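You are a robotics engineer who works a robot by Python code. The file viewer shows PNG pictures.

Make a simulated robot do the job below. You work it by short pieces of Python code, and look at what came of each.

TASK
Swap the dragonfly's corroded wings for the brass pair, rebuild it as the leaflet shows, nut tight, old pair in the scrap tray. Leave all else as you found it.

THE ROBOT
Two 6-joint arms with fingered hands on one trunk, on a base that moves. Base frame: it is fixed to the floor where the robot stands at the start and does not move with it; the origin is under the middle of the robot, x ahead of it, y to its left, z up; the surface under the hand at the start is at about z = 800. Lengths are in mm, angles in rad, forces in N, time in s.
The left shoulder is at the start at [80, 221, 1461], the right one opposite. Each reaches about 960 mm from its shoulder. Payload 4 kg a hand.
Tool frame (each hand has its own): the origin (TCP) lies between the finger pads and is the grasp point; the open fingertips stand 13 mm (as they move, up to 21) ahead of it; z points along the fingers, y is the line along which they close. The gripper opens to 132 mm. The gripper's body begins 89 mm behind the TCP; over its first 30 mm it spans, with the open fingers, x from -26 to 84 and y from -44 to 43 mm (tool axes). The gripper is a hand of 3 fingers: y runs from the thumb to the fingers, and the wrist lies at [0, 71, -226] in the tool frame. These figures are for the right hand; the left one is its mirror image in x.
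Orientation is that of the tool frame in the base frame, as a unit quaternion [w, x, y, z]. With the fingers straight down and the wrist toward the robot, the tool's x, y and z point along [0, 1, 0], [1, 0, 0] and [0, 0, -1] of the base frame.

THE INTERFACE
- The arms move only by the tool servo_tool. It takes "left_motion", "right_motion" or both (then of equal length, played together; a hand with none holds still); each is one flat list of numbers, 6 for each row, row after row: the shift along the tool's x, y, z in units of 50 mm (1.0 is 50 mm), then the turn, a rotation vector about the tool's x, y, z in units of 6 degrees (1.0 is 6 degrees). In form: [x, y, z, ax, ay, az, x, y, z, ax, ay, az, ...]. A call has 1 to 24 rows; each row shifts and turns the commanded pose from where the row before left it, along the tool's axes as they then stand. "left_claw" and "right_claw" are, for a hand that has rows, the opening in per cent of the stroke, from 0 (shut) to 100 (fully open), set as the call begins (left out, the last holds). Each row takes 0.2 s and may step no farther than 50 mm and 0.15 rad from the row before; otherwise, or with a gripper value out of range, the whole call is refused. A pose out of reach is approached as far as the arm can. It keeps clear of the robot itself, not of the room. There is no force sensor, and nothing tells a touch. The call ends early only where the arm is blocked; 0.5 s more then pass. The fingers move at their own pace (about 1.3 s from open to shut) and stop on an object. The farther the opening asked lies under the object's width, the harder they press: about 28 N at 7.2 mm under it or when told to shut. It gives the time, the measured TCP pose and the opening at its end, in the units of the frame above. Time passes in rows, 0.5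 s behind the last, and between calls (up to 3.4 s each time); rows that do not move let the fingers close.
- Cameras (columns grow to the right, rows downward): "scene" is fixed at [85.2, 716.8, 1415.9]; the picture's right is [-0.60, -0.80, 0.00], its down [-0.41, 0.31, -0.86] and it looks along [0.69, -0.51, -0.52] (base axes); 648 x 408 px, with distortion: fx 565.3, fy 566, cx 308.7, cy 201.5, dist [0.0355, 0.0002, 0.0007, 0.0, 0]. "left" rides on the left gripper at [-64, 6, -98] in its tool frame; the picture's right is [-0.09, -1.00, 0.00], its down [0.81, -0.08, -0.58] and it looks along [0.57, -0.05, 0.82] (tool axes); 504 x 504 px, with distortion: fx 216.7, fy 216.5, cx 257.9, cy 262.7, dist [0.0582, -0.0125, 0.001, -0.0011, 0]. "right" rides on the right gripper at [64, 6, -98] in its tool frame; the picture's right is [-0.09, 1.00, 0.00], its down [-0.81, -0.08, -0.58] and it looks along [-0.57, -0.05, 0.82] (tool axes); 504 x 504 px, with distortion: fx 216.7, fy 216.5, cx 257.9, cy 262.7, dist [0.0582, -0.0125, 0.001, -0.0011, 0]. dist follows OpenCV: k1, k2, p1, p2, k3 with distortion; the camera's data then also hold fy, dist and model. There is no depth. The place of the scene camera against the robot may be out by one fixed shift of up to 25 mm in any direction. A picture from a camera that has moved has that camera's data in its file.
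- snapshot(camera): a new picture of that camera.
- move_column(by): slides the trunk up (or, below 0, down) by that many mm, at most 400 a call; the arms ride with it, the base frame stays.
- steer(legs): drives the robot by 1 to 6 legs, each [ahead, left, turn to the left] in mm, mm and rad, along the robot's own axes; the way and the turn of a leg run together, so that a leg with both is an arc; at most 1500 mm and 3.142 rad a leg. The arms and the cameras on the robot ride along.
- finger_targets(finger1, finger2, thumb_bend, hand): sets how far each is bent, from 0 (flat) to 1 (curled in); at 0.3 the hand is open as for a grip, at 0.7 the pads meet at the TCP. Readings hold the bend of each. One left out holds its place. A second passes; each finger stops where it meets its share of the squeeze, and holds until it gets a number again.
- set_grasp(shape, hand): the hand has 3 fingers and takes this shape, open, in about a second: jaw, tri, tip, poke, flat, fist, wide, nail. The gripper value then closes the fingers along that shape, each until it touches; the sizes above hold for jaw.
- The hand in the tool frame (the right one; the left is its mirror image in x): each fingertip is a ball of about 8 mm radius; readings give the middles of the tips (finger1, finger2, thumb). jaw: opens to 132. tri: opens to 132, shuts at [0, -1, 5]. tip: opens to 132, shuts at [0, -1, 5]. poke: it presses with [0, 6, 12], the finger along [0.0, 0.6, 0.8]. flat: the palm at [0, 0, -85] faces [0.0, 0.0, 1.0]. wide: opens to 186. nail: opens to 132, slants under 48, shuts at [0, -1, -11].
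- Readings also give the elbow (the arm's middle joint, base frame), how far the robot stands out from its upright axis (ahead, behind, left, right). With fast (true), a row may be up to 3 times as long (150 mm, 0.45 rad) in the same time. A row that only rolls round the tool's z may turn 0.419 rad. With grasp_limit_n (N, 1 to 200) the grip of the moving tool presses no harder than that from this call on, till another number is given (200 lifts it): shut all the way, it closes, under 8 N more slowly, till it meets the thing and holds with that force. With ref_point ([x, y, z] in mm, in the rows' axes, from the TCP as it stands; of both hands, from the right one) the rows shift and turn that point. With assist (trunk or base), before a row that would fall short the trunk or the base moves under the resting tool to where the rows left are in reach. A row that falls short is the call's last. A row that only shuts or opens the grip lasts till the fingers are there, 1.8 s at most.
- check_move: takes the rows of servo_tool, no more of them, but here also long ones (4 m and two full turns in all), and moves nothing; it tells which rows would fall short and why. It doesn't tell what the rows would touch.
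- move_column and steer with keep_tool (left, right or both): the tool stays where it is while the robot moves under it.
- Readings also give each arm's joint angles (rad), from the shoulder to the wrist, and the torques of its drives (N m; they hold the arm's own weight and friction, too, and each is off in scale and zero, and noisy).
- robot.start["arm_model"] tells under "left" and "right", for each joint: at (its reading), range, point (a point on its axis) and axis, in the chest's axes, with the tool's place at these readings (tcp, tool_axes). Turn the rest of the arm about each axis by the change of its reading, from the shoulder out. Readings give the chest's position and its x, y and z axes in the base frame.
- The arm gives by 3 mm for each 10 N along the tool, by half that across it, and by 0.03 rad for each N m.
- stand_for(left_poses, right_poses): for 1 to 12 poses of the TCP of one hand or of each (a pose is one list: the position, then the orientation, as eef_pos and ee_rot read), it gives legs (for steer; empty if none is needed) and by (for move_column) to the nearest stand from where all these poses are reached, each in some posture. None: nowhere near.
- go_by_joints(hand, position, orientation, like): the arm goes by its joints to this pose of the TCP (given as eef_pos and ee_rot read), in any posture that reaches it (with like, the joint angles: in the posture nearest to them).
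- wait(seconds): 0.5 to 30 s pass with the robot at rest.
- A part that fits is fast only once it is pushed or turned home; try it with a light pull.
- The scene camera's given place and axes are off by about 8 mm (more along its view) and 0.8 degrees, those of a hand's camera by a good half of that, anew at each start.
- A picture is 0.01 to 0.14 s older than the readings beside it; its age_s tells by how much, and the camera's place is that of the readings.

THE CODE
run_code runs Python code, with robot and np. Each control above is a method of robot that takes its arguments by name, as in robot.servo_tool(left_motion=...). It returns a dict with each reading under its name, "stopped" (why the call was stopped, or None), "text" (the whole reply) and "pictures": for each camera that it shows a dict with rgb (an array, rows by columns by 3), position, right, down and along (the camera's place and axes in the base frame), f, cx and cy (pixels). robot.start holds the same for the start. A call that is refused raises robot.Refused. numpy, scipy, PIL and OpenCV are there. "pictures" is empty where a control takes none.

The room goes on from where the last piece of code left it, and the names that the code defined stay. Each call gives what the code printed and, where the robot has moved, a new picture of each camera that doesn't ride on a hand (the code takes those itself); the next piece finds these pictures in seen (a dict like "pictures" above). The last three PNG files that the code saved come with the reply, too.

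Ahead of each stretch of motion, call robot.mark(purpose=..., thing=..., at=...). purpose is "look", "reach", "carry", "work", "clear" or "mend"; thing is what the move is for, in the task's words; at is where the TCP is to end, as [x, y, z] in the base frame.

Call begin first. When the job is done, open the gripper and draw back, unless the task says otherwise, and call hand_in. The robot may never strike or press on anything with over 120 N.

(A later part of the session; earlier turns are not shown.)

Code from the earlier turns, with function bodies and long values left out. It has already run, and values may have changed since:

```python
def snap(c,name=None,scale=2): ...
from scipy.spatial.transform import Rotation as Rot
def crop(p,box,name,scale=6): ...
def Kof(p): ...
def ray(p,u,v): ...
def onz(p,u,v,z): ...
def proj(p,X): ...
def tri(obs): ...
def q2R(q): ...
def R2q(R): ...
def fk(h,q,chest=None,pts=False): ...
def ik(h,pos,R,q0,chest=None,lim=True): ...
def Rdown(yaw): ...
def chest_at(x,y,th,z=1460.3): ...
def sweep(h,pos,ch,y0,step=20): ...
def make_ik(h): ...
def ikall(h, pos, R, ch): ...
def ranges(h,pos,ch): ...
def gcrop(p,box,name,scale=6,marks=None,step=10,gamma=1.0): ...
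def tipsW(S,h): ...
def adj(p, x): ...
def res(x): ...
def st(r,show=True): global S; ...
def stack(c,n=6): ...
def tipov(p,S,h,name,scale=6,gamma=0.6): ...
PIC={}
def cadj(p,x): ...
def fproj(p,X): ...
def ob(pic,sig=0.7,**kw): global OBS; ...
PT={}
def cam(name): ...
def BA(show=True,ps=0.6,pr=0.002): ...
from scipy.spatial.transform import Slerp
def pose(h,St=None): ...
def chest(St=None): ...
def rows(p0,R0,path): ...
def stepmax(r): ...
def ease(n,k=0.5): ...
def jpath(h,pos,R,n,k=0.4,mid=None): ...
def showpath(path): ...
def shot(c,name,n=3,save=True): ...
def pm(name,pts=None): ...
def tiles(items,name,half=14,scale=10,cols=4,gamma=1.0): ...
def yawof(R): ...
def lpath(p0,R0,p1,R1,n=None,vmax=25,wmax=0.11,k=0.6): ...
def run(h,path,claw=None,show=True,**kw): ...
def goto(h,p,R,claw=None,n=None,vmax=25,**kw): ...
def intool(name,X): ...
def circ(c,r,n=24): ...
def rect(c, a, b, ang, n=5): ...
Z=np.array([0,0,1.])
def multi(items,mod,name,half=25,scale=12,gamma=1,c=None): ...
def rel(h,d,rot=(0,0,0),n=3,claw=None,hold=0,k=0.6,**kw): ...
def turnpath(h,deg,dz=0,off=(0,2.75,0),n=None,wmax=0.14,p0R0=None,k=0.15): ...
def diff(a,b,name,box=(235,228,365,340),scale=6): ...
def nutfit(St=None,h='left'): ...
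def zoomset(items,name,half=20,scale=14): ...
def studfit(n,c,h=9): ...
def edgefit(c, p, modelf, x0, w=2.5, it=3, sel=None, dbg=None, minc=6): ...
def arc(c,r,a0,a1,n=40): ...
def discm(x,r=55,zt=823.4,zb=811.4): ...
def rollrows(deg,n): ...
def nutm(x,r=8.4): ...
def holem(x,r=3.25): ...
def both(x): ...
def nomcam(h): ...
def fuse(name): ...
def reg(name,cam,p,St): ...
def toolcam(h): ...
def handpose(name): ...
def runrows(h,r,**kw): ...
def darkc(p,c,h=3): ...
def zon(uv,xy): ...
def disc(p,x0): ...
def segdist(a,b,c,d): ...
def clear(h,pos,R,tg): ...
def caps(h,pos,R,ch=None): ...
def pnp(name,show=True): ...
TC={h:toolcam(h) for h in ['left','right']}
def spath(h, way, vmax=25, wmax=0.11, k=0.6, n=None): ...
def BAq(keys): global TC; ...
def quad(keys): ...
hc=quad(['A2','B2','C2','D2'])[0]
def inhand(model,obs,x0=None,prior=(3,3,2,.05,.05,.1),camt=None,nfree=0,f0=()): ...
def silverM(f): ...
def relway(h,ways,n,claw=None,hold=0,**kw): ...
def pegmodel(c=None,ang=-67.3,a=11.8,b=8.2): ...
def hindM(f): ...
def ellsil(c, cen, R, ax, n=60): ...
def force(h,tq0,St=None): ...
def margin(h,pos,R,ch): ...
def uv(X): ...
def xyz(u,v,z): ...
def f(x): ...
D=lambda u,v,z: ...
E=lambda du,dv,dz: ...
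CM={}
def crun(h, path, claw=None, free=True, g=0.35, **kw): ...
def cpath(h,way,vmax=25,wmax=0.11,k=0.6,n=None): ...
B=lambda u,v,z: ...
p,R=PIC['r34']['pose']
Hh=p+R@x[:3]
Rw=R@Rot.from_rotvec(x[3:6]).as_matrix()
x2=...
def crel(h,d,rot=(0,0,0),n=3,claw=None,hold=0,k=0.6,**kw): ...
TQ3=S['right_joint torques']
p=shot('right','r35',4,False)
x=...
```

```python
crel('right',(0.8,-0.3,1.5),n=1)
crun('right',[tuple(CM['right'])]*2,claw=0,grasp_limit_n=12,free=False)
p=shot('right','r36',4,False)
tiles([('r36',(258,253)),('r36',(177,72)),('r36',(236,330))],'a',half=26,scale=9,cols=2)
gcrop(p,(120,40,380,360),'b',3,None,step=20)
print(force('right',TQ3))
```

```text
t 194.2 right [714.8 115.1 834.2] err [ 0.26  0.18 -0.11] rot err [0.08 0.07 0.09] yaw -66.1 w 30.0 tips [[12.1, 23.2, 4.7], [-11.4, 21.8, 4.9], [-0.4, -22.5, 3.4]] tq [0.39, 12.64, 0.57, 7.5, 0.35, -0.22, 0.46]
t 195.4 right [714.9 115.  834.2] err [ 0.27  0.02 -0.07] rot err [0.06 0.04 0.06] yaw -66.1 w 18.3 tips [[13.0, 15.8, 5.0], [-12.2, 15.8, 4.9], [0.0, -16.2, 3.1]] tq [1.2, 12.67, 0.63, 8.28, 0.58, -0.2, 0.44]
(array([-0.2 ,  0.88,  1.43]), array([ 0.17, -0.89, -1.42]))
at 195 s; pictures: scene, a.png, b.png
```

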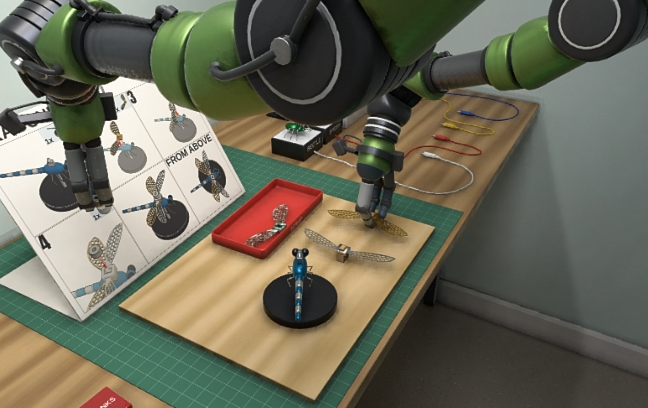

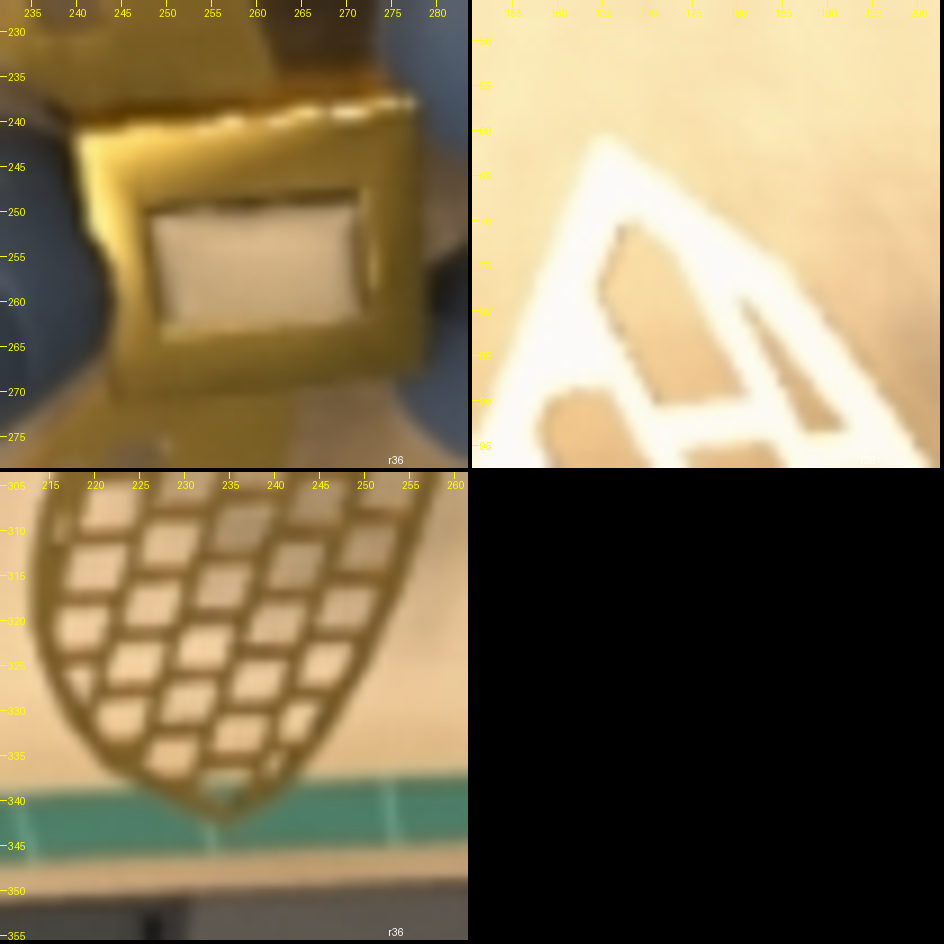

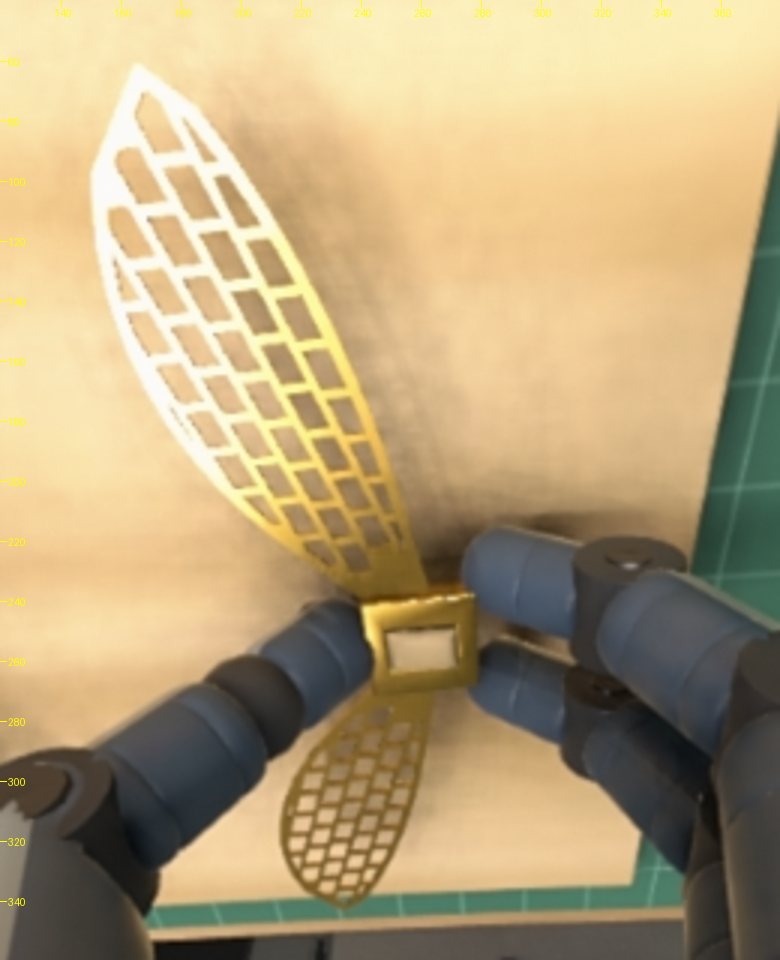

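```python
x=inhand(hindM,dict(F=(165,60.3),N=(234.6,342.5),A=(240,241.4),B=(277.6,237.8),C=(278.6,268,1),D=(243.8,271,1)),x0=[0,0,2,0,0,0.],prior=(30,30,30,.1,.05,.5))
print(PIC['r36']['pose'][0])
```

```text
pos [ 0.17  0.18 -0.64] rot [3.15 0.87 0.51] free [] sd [0.21 0.15 0.42] [1.54 0.41 0.18] res 0.5
[714.19 115.78 834.25]
at 195 s; pictures: none, as the robot has not moved
```

```python
robot.mark(purpose='carry',thing='brass wings',at=[624.2,341.2,899.0])
crel('right',(0,0,-24),n=5,k=0.8)
p=shot('right','r37',4,False)
tiles([('r37',(258,253)),('r37',(170,72)),('r37',(236,330))],'a',half=26,scale=9,cols=2)
gcrop(p,(120,40,380,360),'b',3,None,step=20)
```

```text
t 196.8 right [714.2 115.8 858.8] err [-0.48  0.88  0.53] rot err [0.06 0.04 0.06] yaw -66.1 w 18.1 tips [[13.0, 15.8, 5.0], [-11.9, 15.4, 4.8], [0.0, -16.2, 3.1]] tq [0.69, 10.56, 0.85, 8.38, 0.43, -0.37, 0.51]
at 197 s; pictures: scene, a.png, b.png
```

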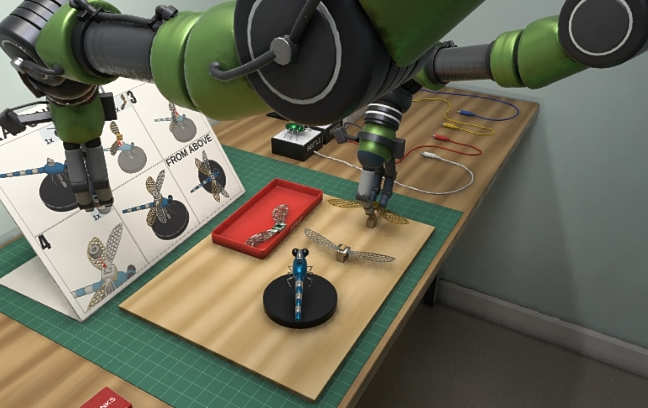

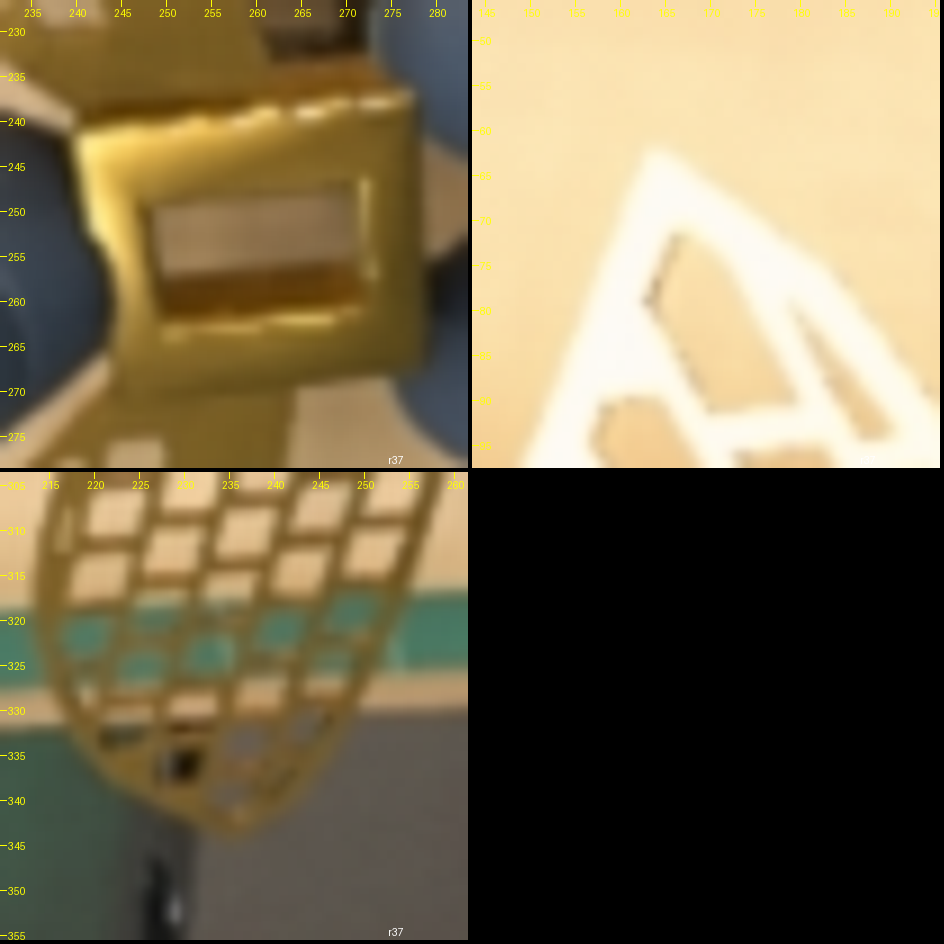

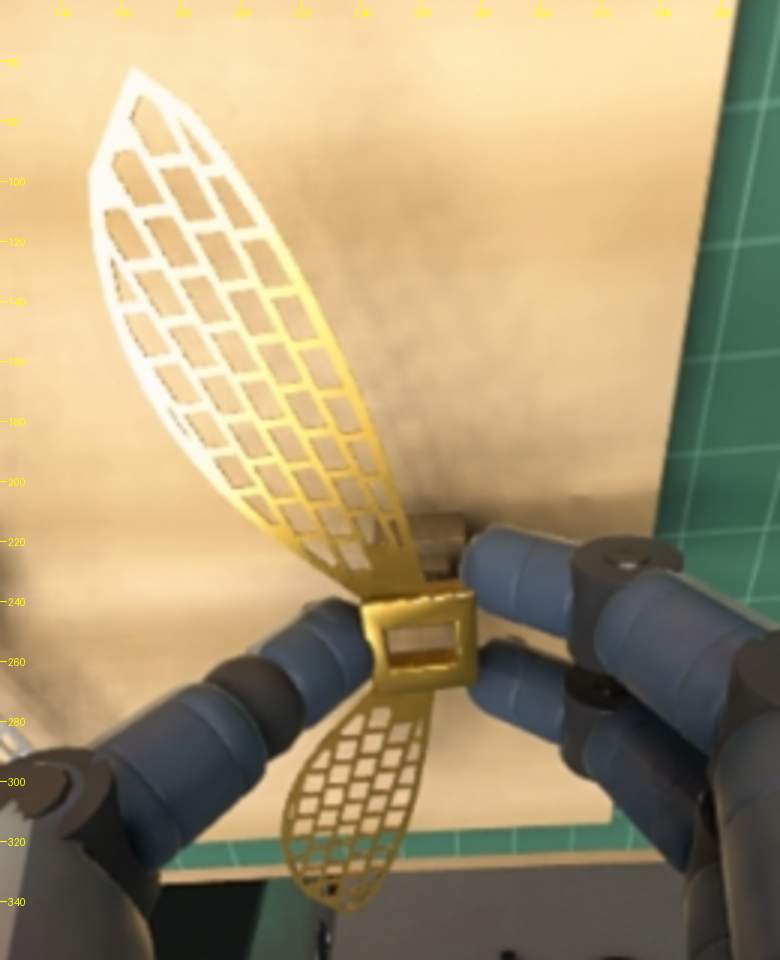

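```python
def brassM(f):
    M=hindM([]);a,b,t=4.5,6.2,6
    M.update(a=(a,-b,0),b=(a,b,0),c=(-a,b,0),d=(-a,-b,0),c2=(-a,b,t),d2=(-a,-b,t));return M
ob37=dict(F=(163.7,61.8),N=(235.5,344),A=(239.8,241.2),B=(277.5,237),C=(278.6,267.6,1),D=(243.8,271.2,1),a=(247,249.2,.7),b=(271.8,246.5,.7),c=(272.5,261,.7),d=(249.2,263.3,.7))
xb=inhand(brassM,ob37,x0=[0,0,2,0,0,0.],prior=(30,30,30,.2,.1,.5))
gcrop(PIC['r37']['p'],(228,225,290,285),'a',15,fproj(TC['right'],np.array([Rot.from_rotvec(xb[3:6]).as_matrix()@np.array(v,float)+xb[:3] for k,v in brassM([]).items() if k not in 'FN'])),step=5,gamma=0.6)
for n in ['r12','r16','r17']: print(n,PIC[n]['pose'][0])
gcrop(PIC['r17']['p'],(190,170,330,310),'b',7,None,step=10)
print(hc,PT['stud'],PT['tail2'],PT['eyeF2'],PT['eyeN2'])
```

```text
pos [ 0.31  0.21 -0.6 ] rot [ 3.53  0.03 -0.09] free [] sd [0.21 0.11 0.37] [1.42 0.38 0.18] res 1.2
r12 [625.04 342.82 921.65]
r16 [624.55 342.73 907.17]
r17 [624.42 342.06 932.37]
[624.23 341.22 901.75] [623.67 340.54 908.39] [541.54 404.83 880.52] [653.64 328.16 884.06] [645.18 316.45 884.26]
at 197 s; pictures: a.png, b.png
```

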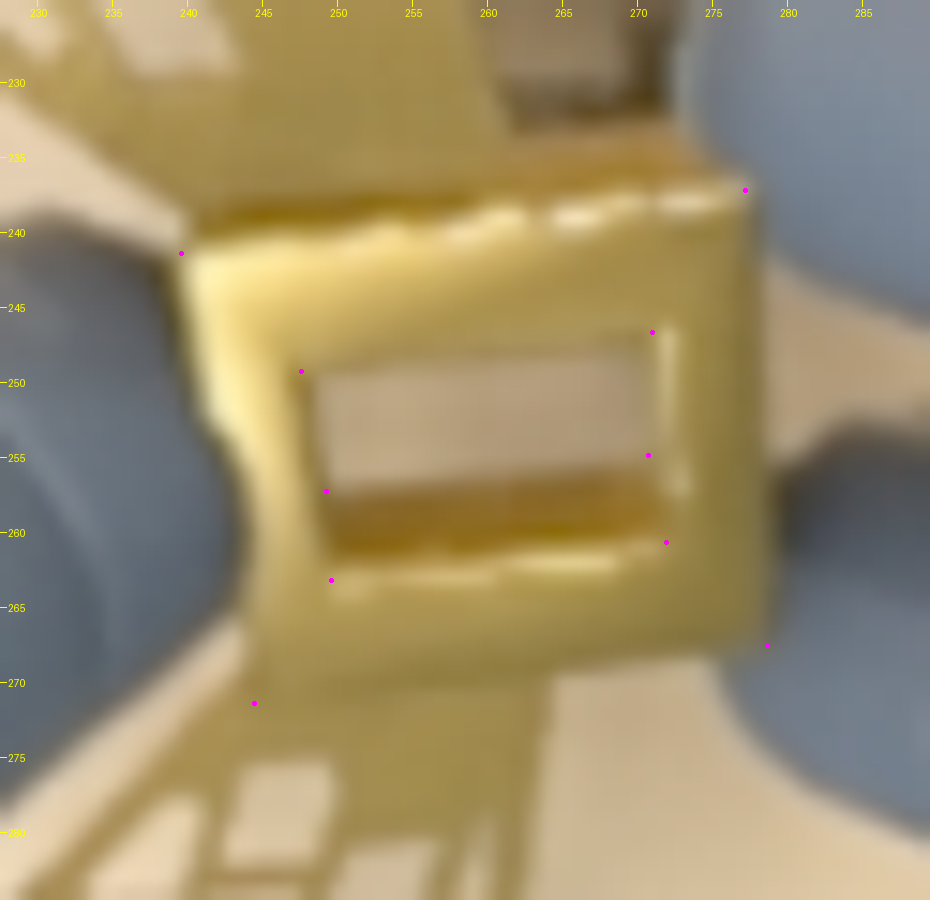

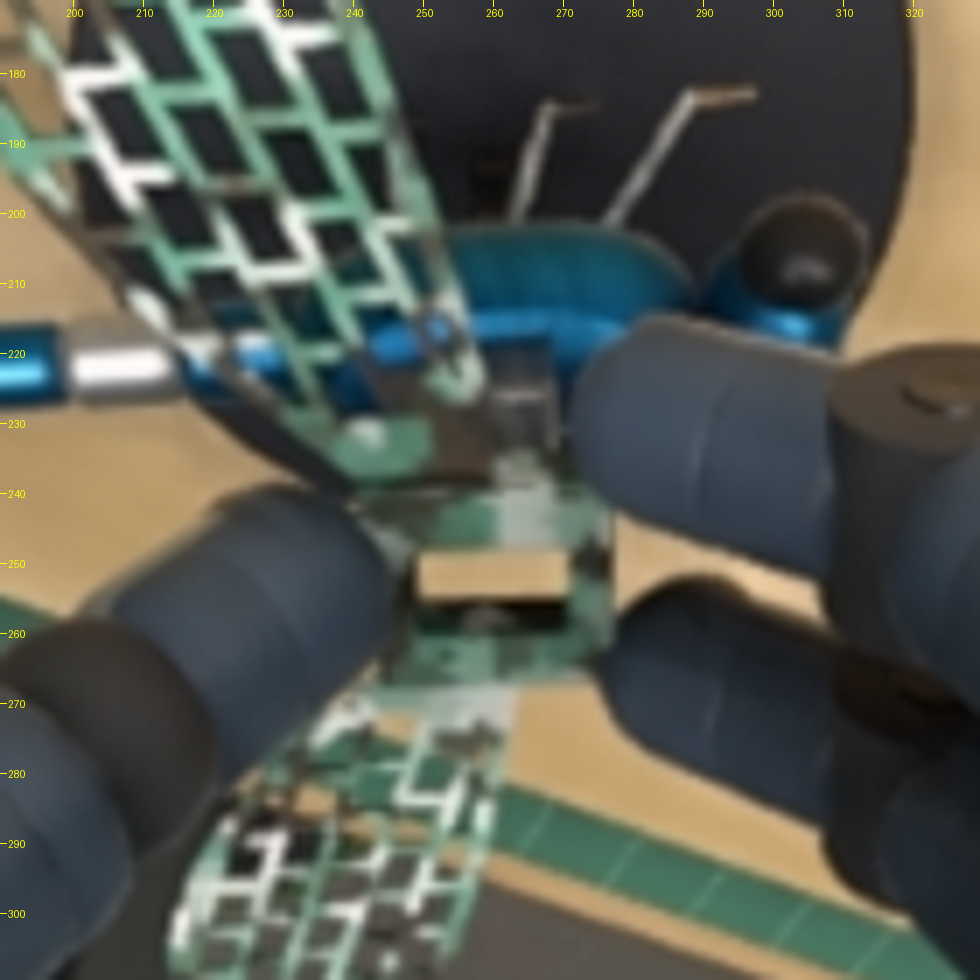

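```python
Rin=Rot.from_rotvec(xb[3:6]).as_matrix();pin=xb[:3].copy()
Rhub=Rdown(-37.3);Rh=Rhub@Rin.T
post=np.array([624.0,340.9])
def tcp_for(z,dx=0,dy=0): return np.r_[post,z]+Rhub@np.array([dx,dy,0])-Rh@pin
tg=tcp_for(940,-9,-8)
for X in [np.r_[post,908.4],np.r_[post,901.5],np.r_[post,890]]: print(fproj(TC['right'],Rh.T@(X-tg)))
print(tg,margin('right',tg,Rh,chest()),margin('right',tcp_for(899),Rh,chest()))
p0,R0=CM['right'];sl=Slerp([0,1],Rot.from_matrix([R0,Rh]))
path=cpath('right',[(np.array([704,140,905.]),sl(0.15).as_matrix()),(np.array([655,260,945.]),sl(0.7).as_matrix()),(tg,Rh)],n=16,k=0.8)
print(stepmax(rows(p0,R0,path)))
crun('right',path)
p=shot('right','r38',4,False);q=shot('scene','s38',3,False)
c=cam('r38')
gcrop(p,(0,0,504,504),'a',2,None,step=50)
gcrop(p,(220,170,320,290),'b',8,fproj(c,np.array([np.r_[post,908.4],np.r_[post,901.5],np.r_[post,890]])),step=5,gamma=0.7)
```

```text
[[267.89 215.09]]
[[266.85 211.05]]
[[265.3  204.97]]
[611.86 338.45 939.38] [-0.31, 0.2, 0.0, 1.32, 0.62, -1.64, 1.38] [-0.3, 0.26, 0.0, 1.11, 0.62, -1.53, 1.29]
(np.float64(29.551966950842463), np.float64(0.05412146560292878))
t 200.4 right [611.3 339.5 939.1] err [-0.56  1.05 -0.28] rot err [-0.15 -0.03 -0.26] yaw -37.6 w 16.8 tips [[11.6, 15.1, 5.1], [-11.9, 15.4, 4.8], [-0.1, -16.8, 4.0]] tq [1.47, 13.45, 0.62, 7.96, 0.42, -0.13, 0.5]
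at 200 s; pictures: scene, a.png, b.png
```

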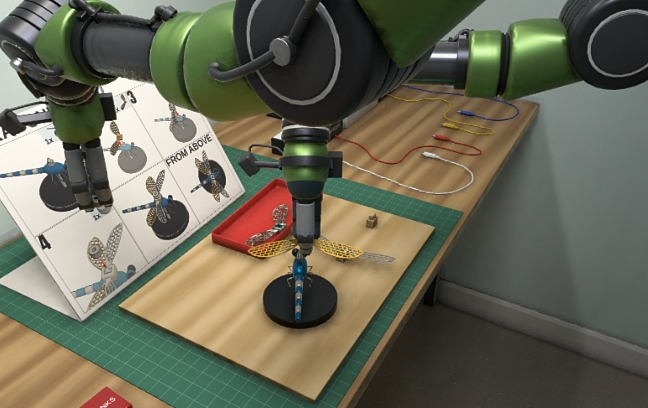

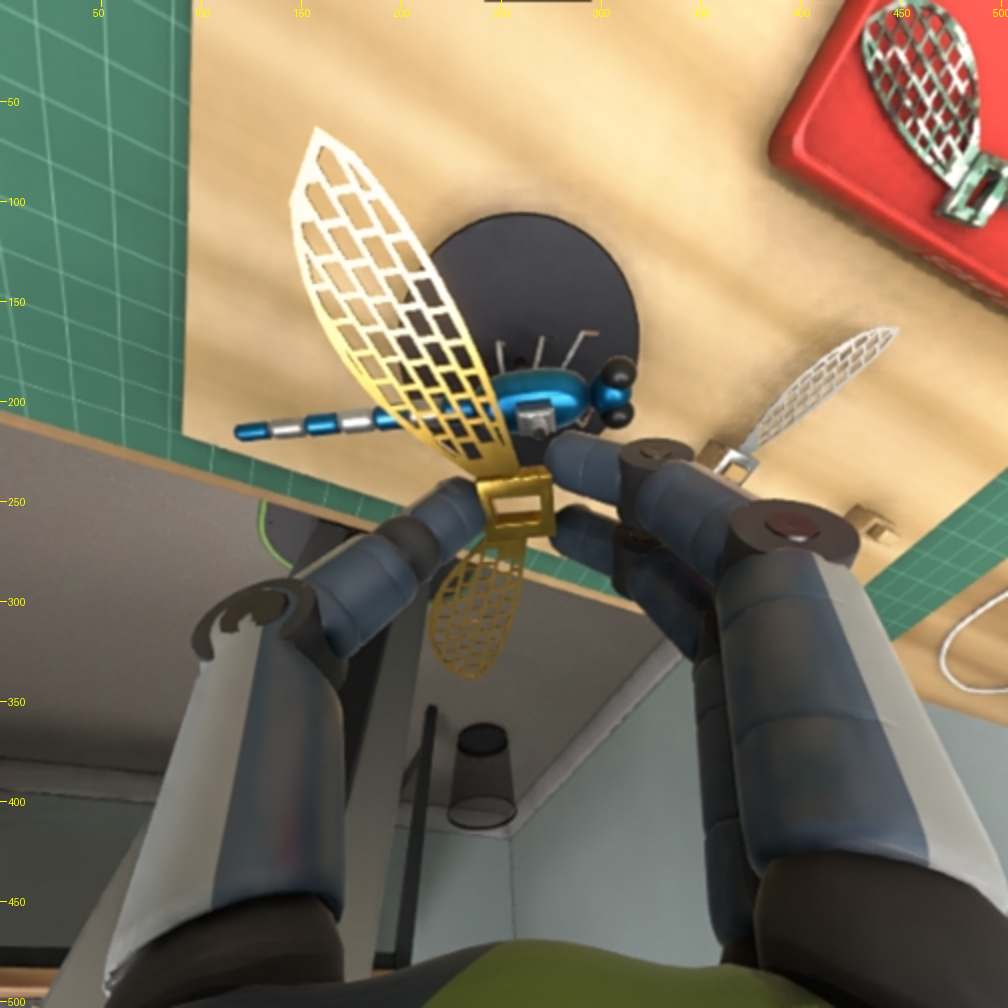

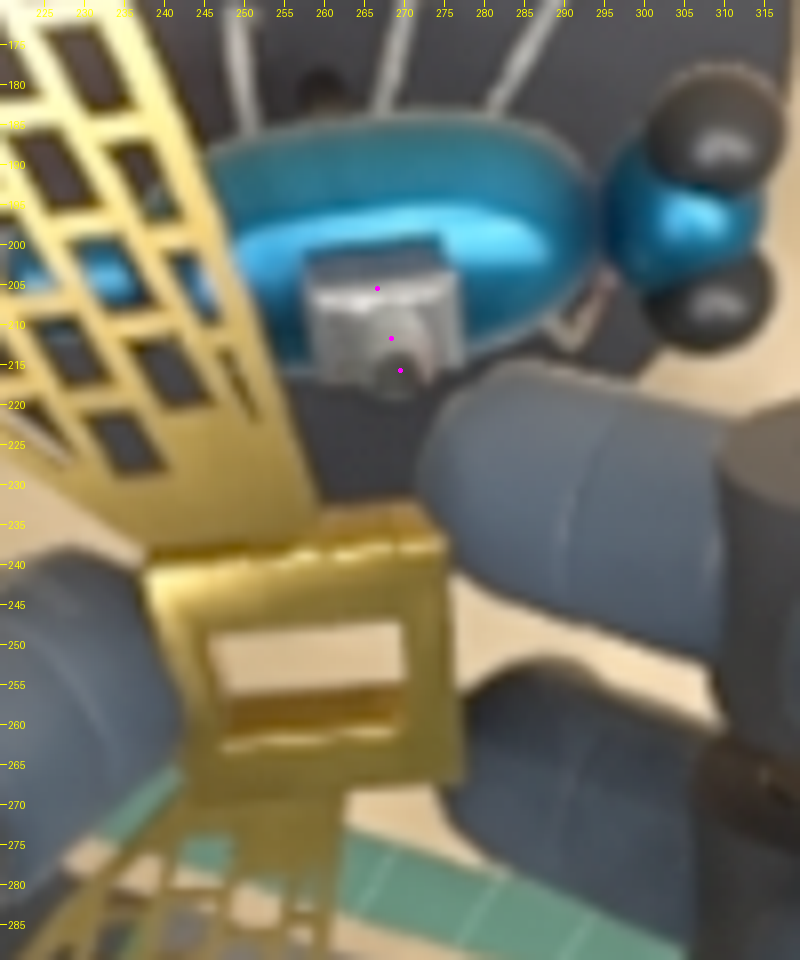

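```python
tiles([('r38',(257,253)),('r38',(160,72)),('r38',(235,325)),('r38',(267,209)),('r38',(128,215)),('r38',(305,196))],'a',half=24,scale=9,cols=3,gamma=0.8)
gcrop(PIC['r38']['p'],(252,194,284,224),'b',28,None,step=2,gamma=0.8)
```

```text
at 200 s; pictures: a.png, b.png
```

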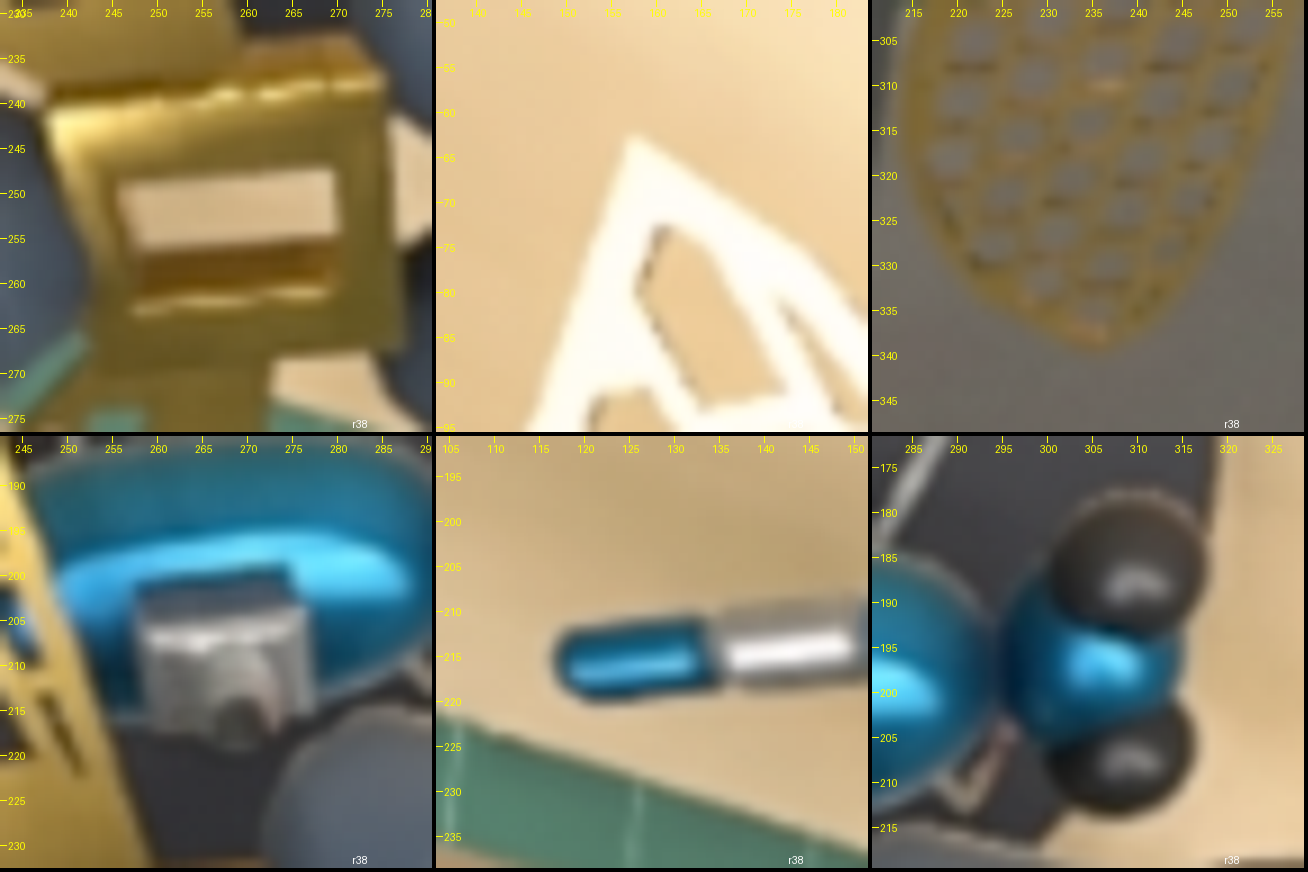

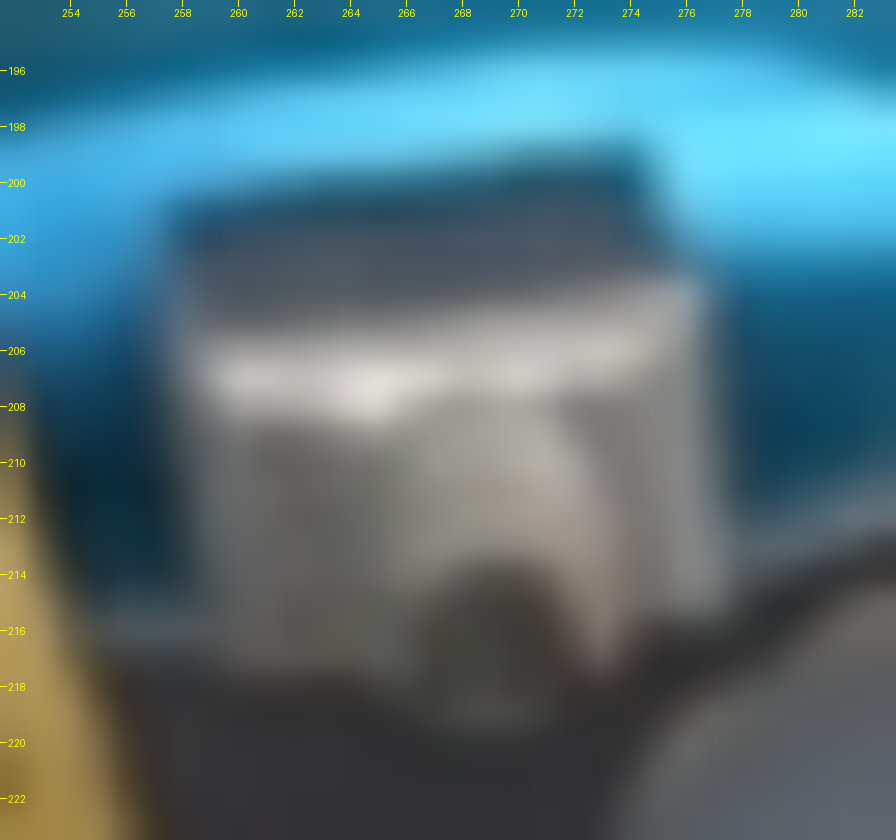

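```python
ob38=dict(F=(157.6,62.5),N=(235.6,339.7),A=(237.6,240.8),B=(275.2,237.4),C=(277.3,267.4),D=(242.6,270.3,1),a=(245.2,249.0,.7),b=(269.6,247,.7),c2=(270.3,254.6,.7),d2=(247.6,256.4,.7),d=(247.3,263,.7))
xb=inhand(brassM,ob38,x0=[0,0,0,0,0,0.],prior=(30,30,30,.2,.1,.5))
c=cam('r38');p,R=PIC['r38']['pose'];print('fused',p,yawof(R),'meas',pose('right')[0],'CM',CM['right'][0])
for z in [900,901.5]:
    Q=np.array([onz(c,*u,z) for u in [(257.7,205.7),(276.8,203.6),(277.4,215.3),(259.3,217.6)]]);print(z,Q.mean(0),np.linalg.norm(Q[0]-Q[1]),np.linalg.norm(Q[1]-Q[2]),np.linalg.norm(Q[2]-Q[3]))
print('stud',onz(c,269,216.3,908.4))
print('base edge mid',onz(c,266,199.6,890))
T=onz(c,116.5,216,880.5);e1=onz(c,308.8,185.6,884.1);e2=onz(c,308.2,206,884.1);print(T,e1,e2);d=(e1+e2)/2-T;print('axis',np.degrees(np.arctan2(d[1],d[0])))
Rin=Rot.from_rotvec(xb[3:6]).as_matrix();pin=xb[:3].copy();print('hub now',p+R@pin,yawof(R@Rin),(R@Rin)[:,2])
```

```text
pos [ 0.4  -0.84 -0.42] rot [ 0.7   1.71 -0.69] free [] sd [0.17 0.11 0.28] [1.08 0.33 0.16] res 1.1
fused [611.25 339.41 938.57] -37.648610061217134 meas [611.3 339.5 939.1] CM [611.66 338.82 939.28]
900 [623.94 341.21 900.  ] 12.515545067814399 8.07418896493914 12.282695563001967
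901.5 [624.21 341.75 901.5 ] 12.378970720243686 7.986080370061852 12.14866215703874
stud [623.56 340.92 908.4 ]
base edge mid [626.45 344.41 890.  ]
[538.81 407.23 880.5 ] [653.49 328.94 884.1 ] [644.74 317.17 884.1 ]
axis -37.34494480869262
hub now [610.81 340.26 938.93] -36.94751606485866 [ 0.06 -0.01 -1.  ]
at 200 s; pictures: none, as the robot has not moved
```

```python
Rin=Rot.from_rotvec(np.radians([1.5,1.5,-0.6])).as_matrix();pin=np.array([0.4,-0.84,-0.45])
Rh=Rhub@Rin.T;post=np.array([623.85,341.1])
dCM=CM['right'][0]-p;print(dCM)
tg=tcp_for(916.5)+dCM
crun('right',cpath('right',[(tcp_for(926,-1,-1)+dCM,Rh),(tg,Rh)],n=6,k=0.8))
TQ4=S['right_joint torques']
p=shot('right','r39',4,False);c=cam('r39')
print('fused',PIC['r39']['pose'][0])
gcrop(p,(222,205,302,285),'a',12,fproj(c,np.array([np.r_[post,908.4],np.r_[post,901.5],np.r_[post,890]])),step=5,gamma=0.7)
tiles([('r39',(160,72)),('r39',(235,325)),('r39',(100,235)),('r39',(305,210))],'b',half=24,scale=9,cols=2,gamma=0.8)
```

```text
[ 0.41 -0.6   0.71]
t 201.9 right [624.2 339.9 916.6] err [-0.48  0.25 -0.2 ] rot err [ 0.15 -0.17 -0.14] yaw -38.0 w 16.8 tips [[11.6, 15.1, 5.1], [-11.9, 15.4, 4.8], [-0.1, -16.8, 4.0]] tq [0.78, 14.44, 0.39, 7.9, 0.38, -0.03, 0.43]
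fused [623.87 340.62 916.43]
at 202 s; pictures: scene, a.png, b.png
```

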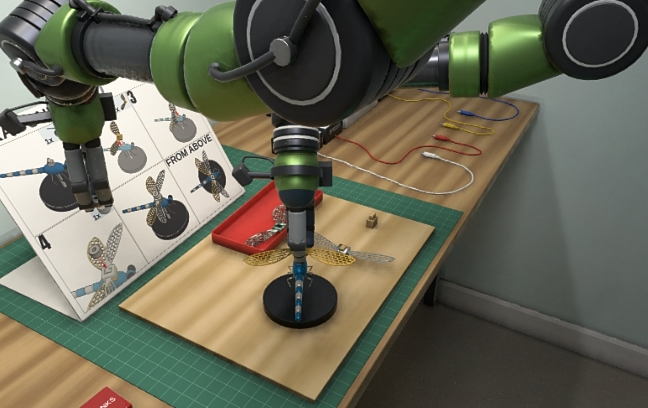

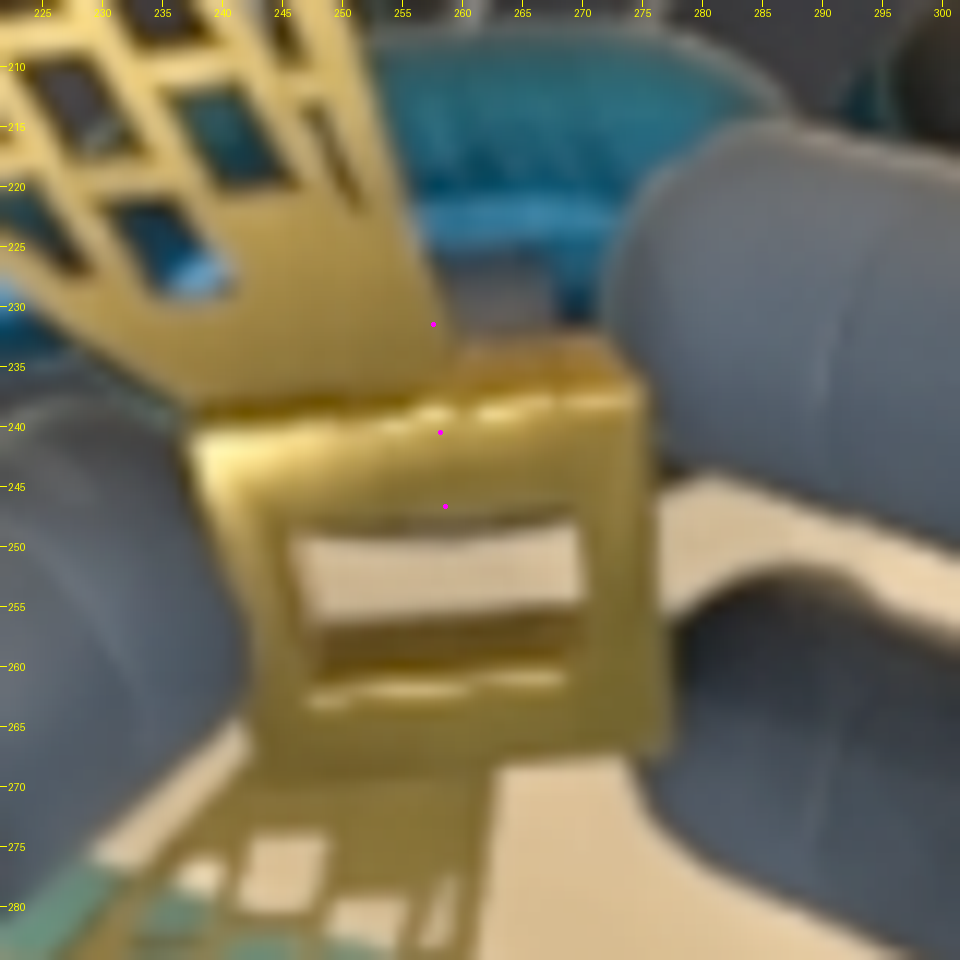

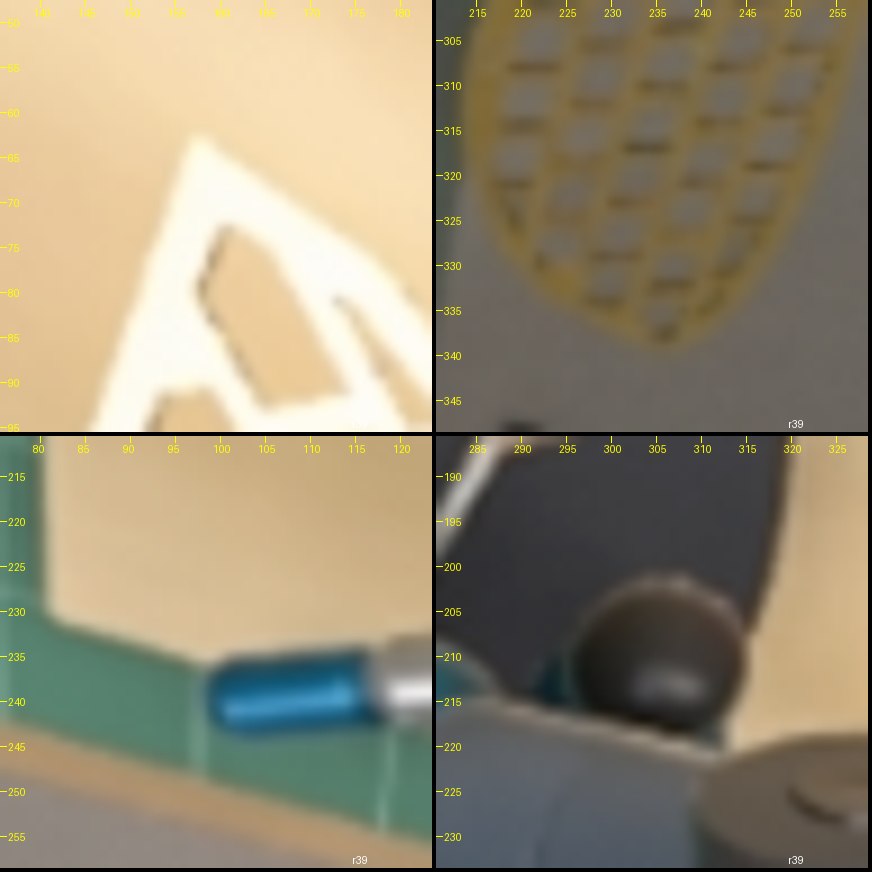

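```python
dT=onz(c,98.3,239.7,880.5)-T;dE=onz(c,305.3,210.4,884.1)-e1;print(dT,dE)
p,R=PIC['r39']['pose'];hub=p+R@pin;print('hub',hub,'off (hub frame)',Rhub.T@(hub-np.r_[post,hub[2]]), 'yaw',yawof(R@Rin),(R@Rin)[:,2])
print('post right base corner',Rhub.T@(onz(c,267,224.7,891)-np.r_[post,891]), Rhub.T@(onz(cam('r38'),274.6,198.7,891)-np.r_[post,891]))
```

```text
[ 0.48 -0.18  0.  ] [ 0.13 -0.43  0.  ]
hub [623.45 341.47 916.85] off (hub frame) [ 0.05 -0.54  0.  ] yaw -37.4568703904284 [ 0.  0. -1.]
post right base corner [4.53 6.3  0.  ] [4.46 5.91 0.  ]
at 202 s; pictures: none, as the robot has not moved
```

```python
tg=CM['right'][0]+Rhub@np.array([0,0.8,0])-Z*8.5
crun('right',cpath('right',[(tg,Rh)],n=4),free=False)
print(force('right',TQ4))
p=shot('right','r40',4,False);c=cam('r40')
pp,R=PIC['r40']['pose'];print('fused',pp,'hub',pp+R@pin)
gcrop(p,(222,205,302,285),'a',12,fproj(c,np.array([np.r_[post,908.4],np.r_[post,901.5],np.r_[post,890]])),step=5,gamma=0.7)
tiles([('r40',(160,72)),('r40',(235,325)),('r40',(100,245)),('r40',(305,215))],'b',half=24,scale=9,cols=2,gamma=0.8)
```

```text
t 203.2 right [625.7 339.4 907.3] err [ 0.55  0.14 -0.93] rot err [ 0.05 -0.22 -0.14] yaw -38.0 w 16.6 tips [[11.7, 16.4, 4.4], [-11.9, 15.4, 4.8], [-0.3, -16.7, 1.8]] tq [1.05, 14.39, 0.35, 7.37, 0.41, -0.12, 0.46]
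(array([-0.35, -0.21, -0.29]), array([-0.38, -0.16,  0.3 ]))
fused [624.88 339.77 907.05] hub [624.46 340.62 907.47]
at 203 s; pictures: scene, a.png, b.png
```

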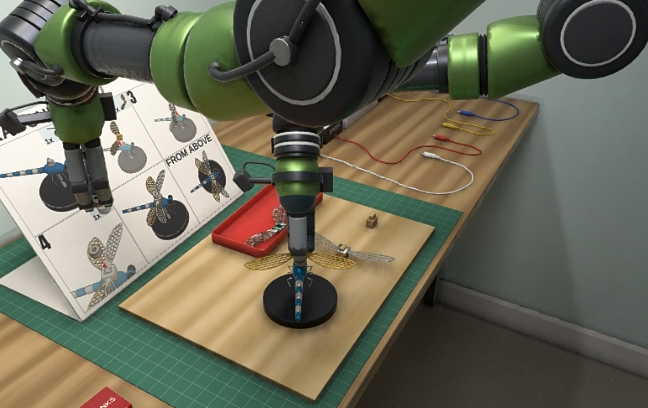

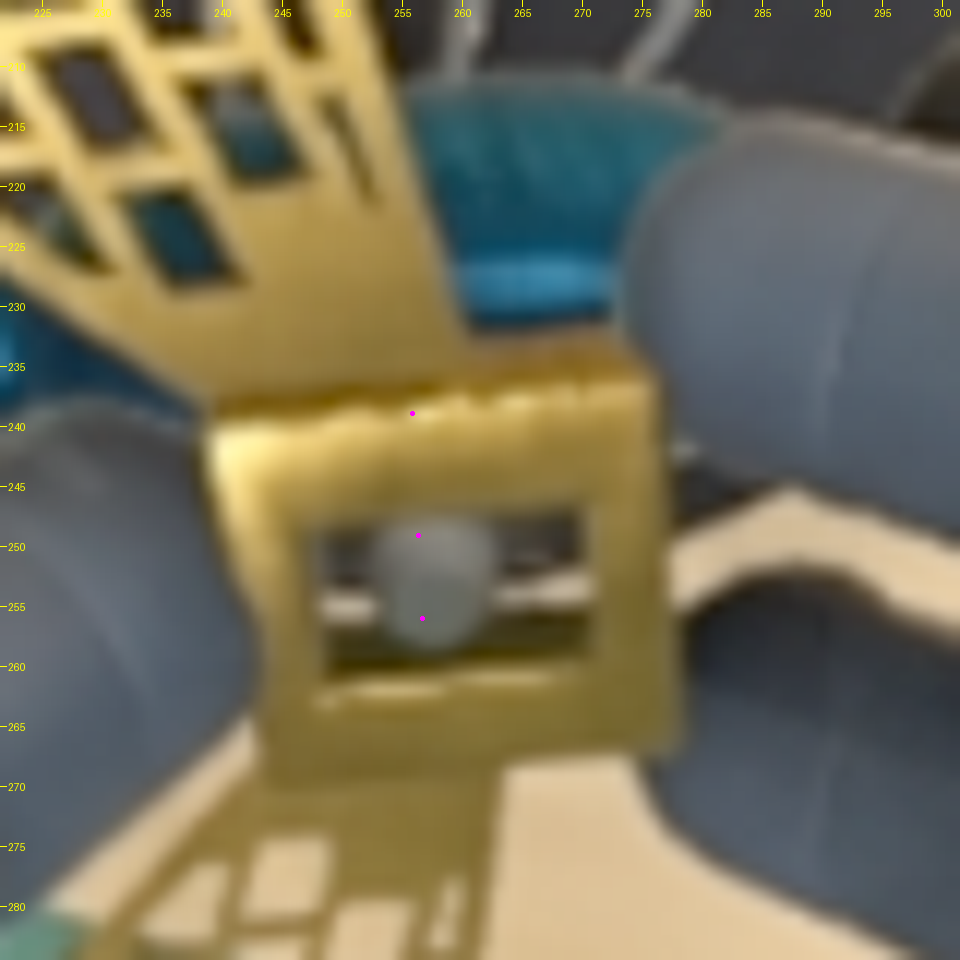

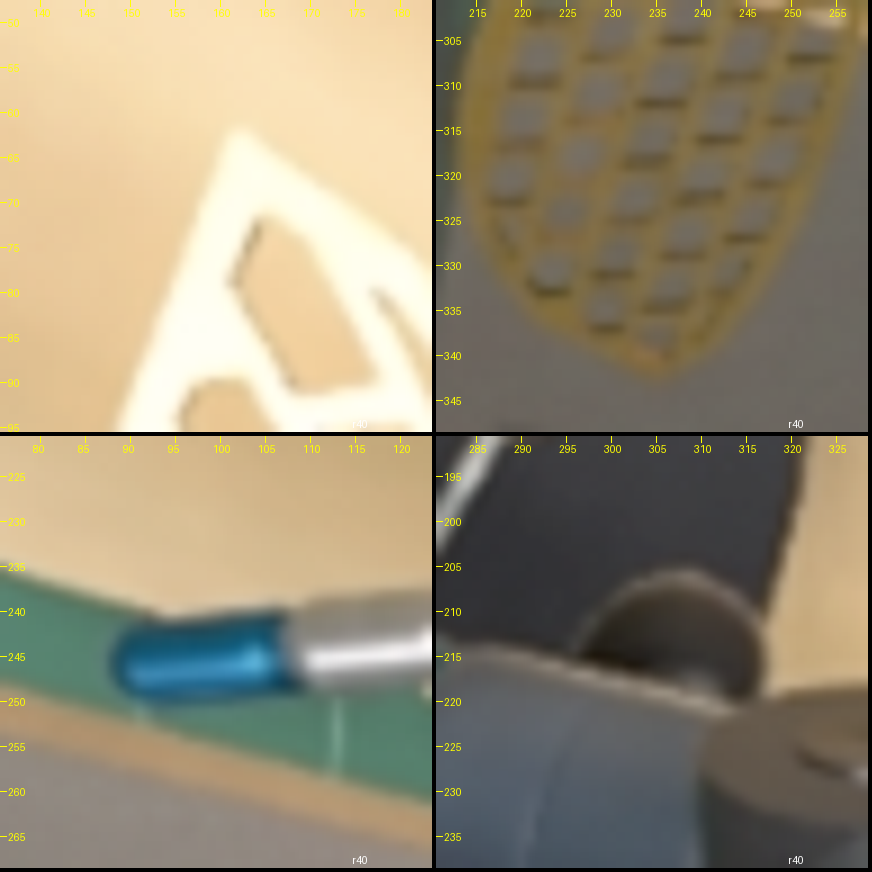

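```python
p0=CM['right'][0];tg=p0+Rhub@np.array([0,-0.6,0])-Z*8.2
crun('right',[(p0+Rhub@np.array([0,-0.6,0])-Z*0.7,Rh)]+[(tg+Z*d,Rh) for d in (5.8,3.4,1.2,0)],free=False)
print(force('right',TQ4))
p=shot('right','r41',4,False);c=cam('r41');q=shot('scene','s41',3,False)
pp,R=PIC['r41']['pose'];print('fused',pp,'hub',pp+R@pin)
gcrop(p,(222,205,302,285),'a',12,fproj(c,np.array([np.r_[post,908.4],np.r_[post,901.5],np.r_[post,890]])),step=5,gamma=0.7)
tiles([('r41',(160,72)),('r41',(235,325)),('r41',(100,252)),('r41',(305,215))],'b',half=24,scale=9,cols=2,gamma=0.8)
```

```text
t 204.5 right [624.6 340.6 902.7] err [-0.07  0.98  2.67] rot err [ 0.21 -0.02 -0.15] yaw -38.0 w 18.3 tips [[11.7, 16.4, 4.4], [-11.9, 15.4, 4.8], [-0.3, -16.7, 1.8]] tq [2.32, 11.32, 1.08, 6.42, -0.35, 0.41, 0.3]
(array([ 2.08, -0.58, -6.82]), array([0.98, 1.83, 6.85]))
fused [623.89 340.56 902.22] hub [623.47 341.41 902.64]
at 205 s; pictures: scene, a.png, b.png
```

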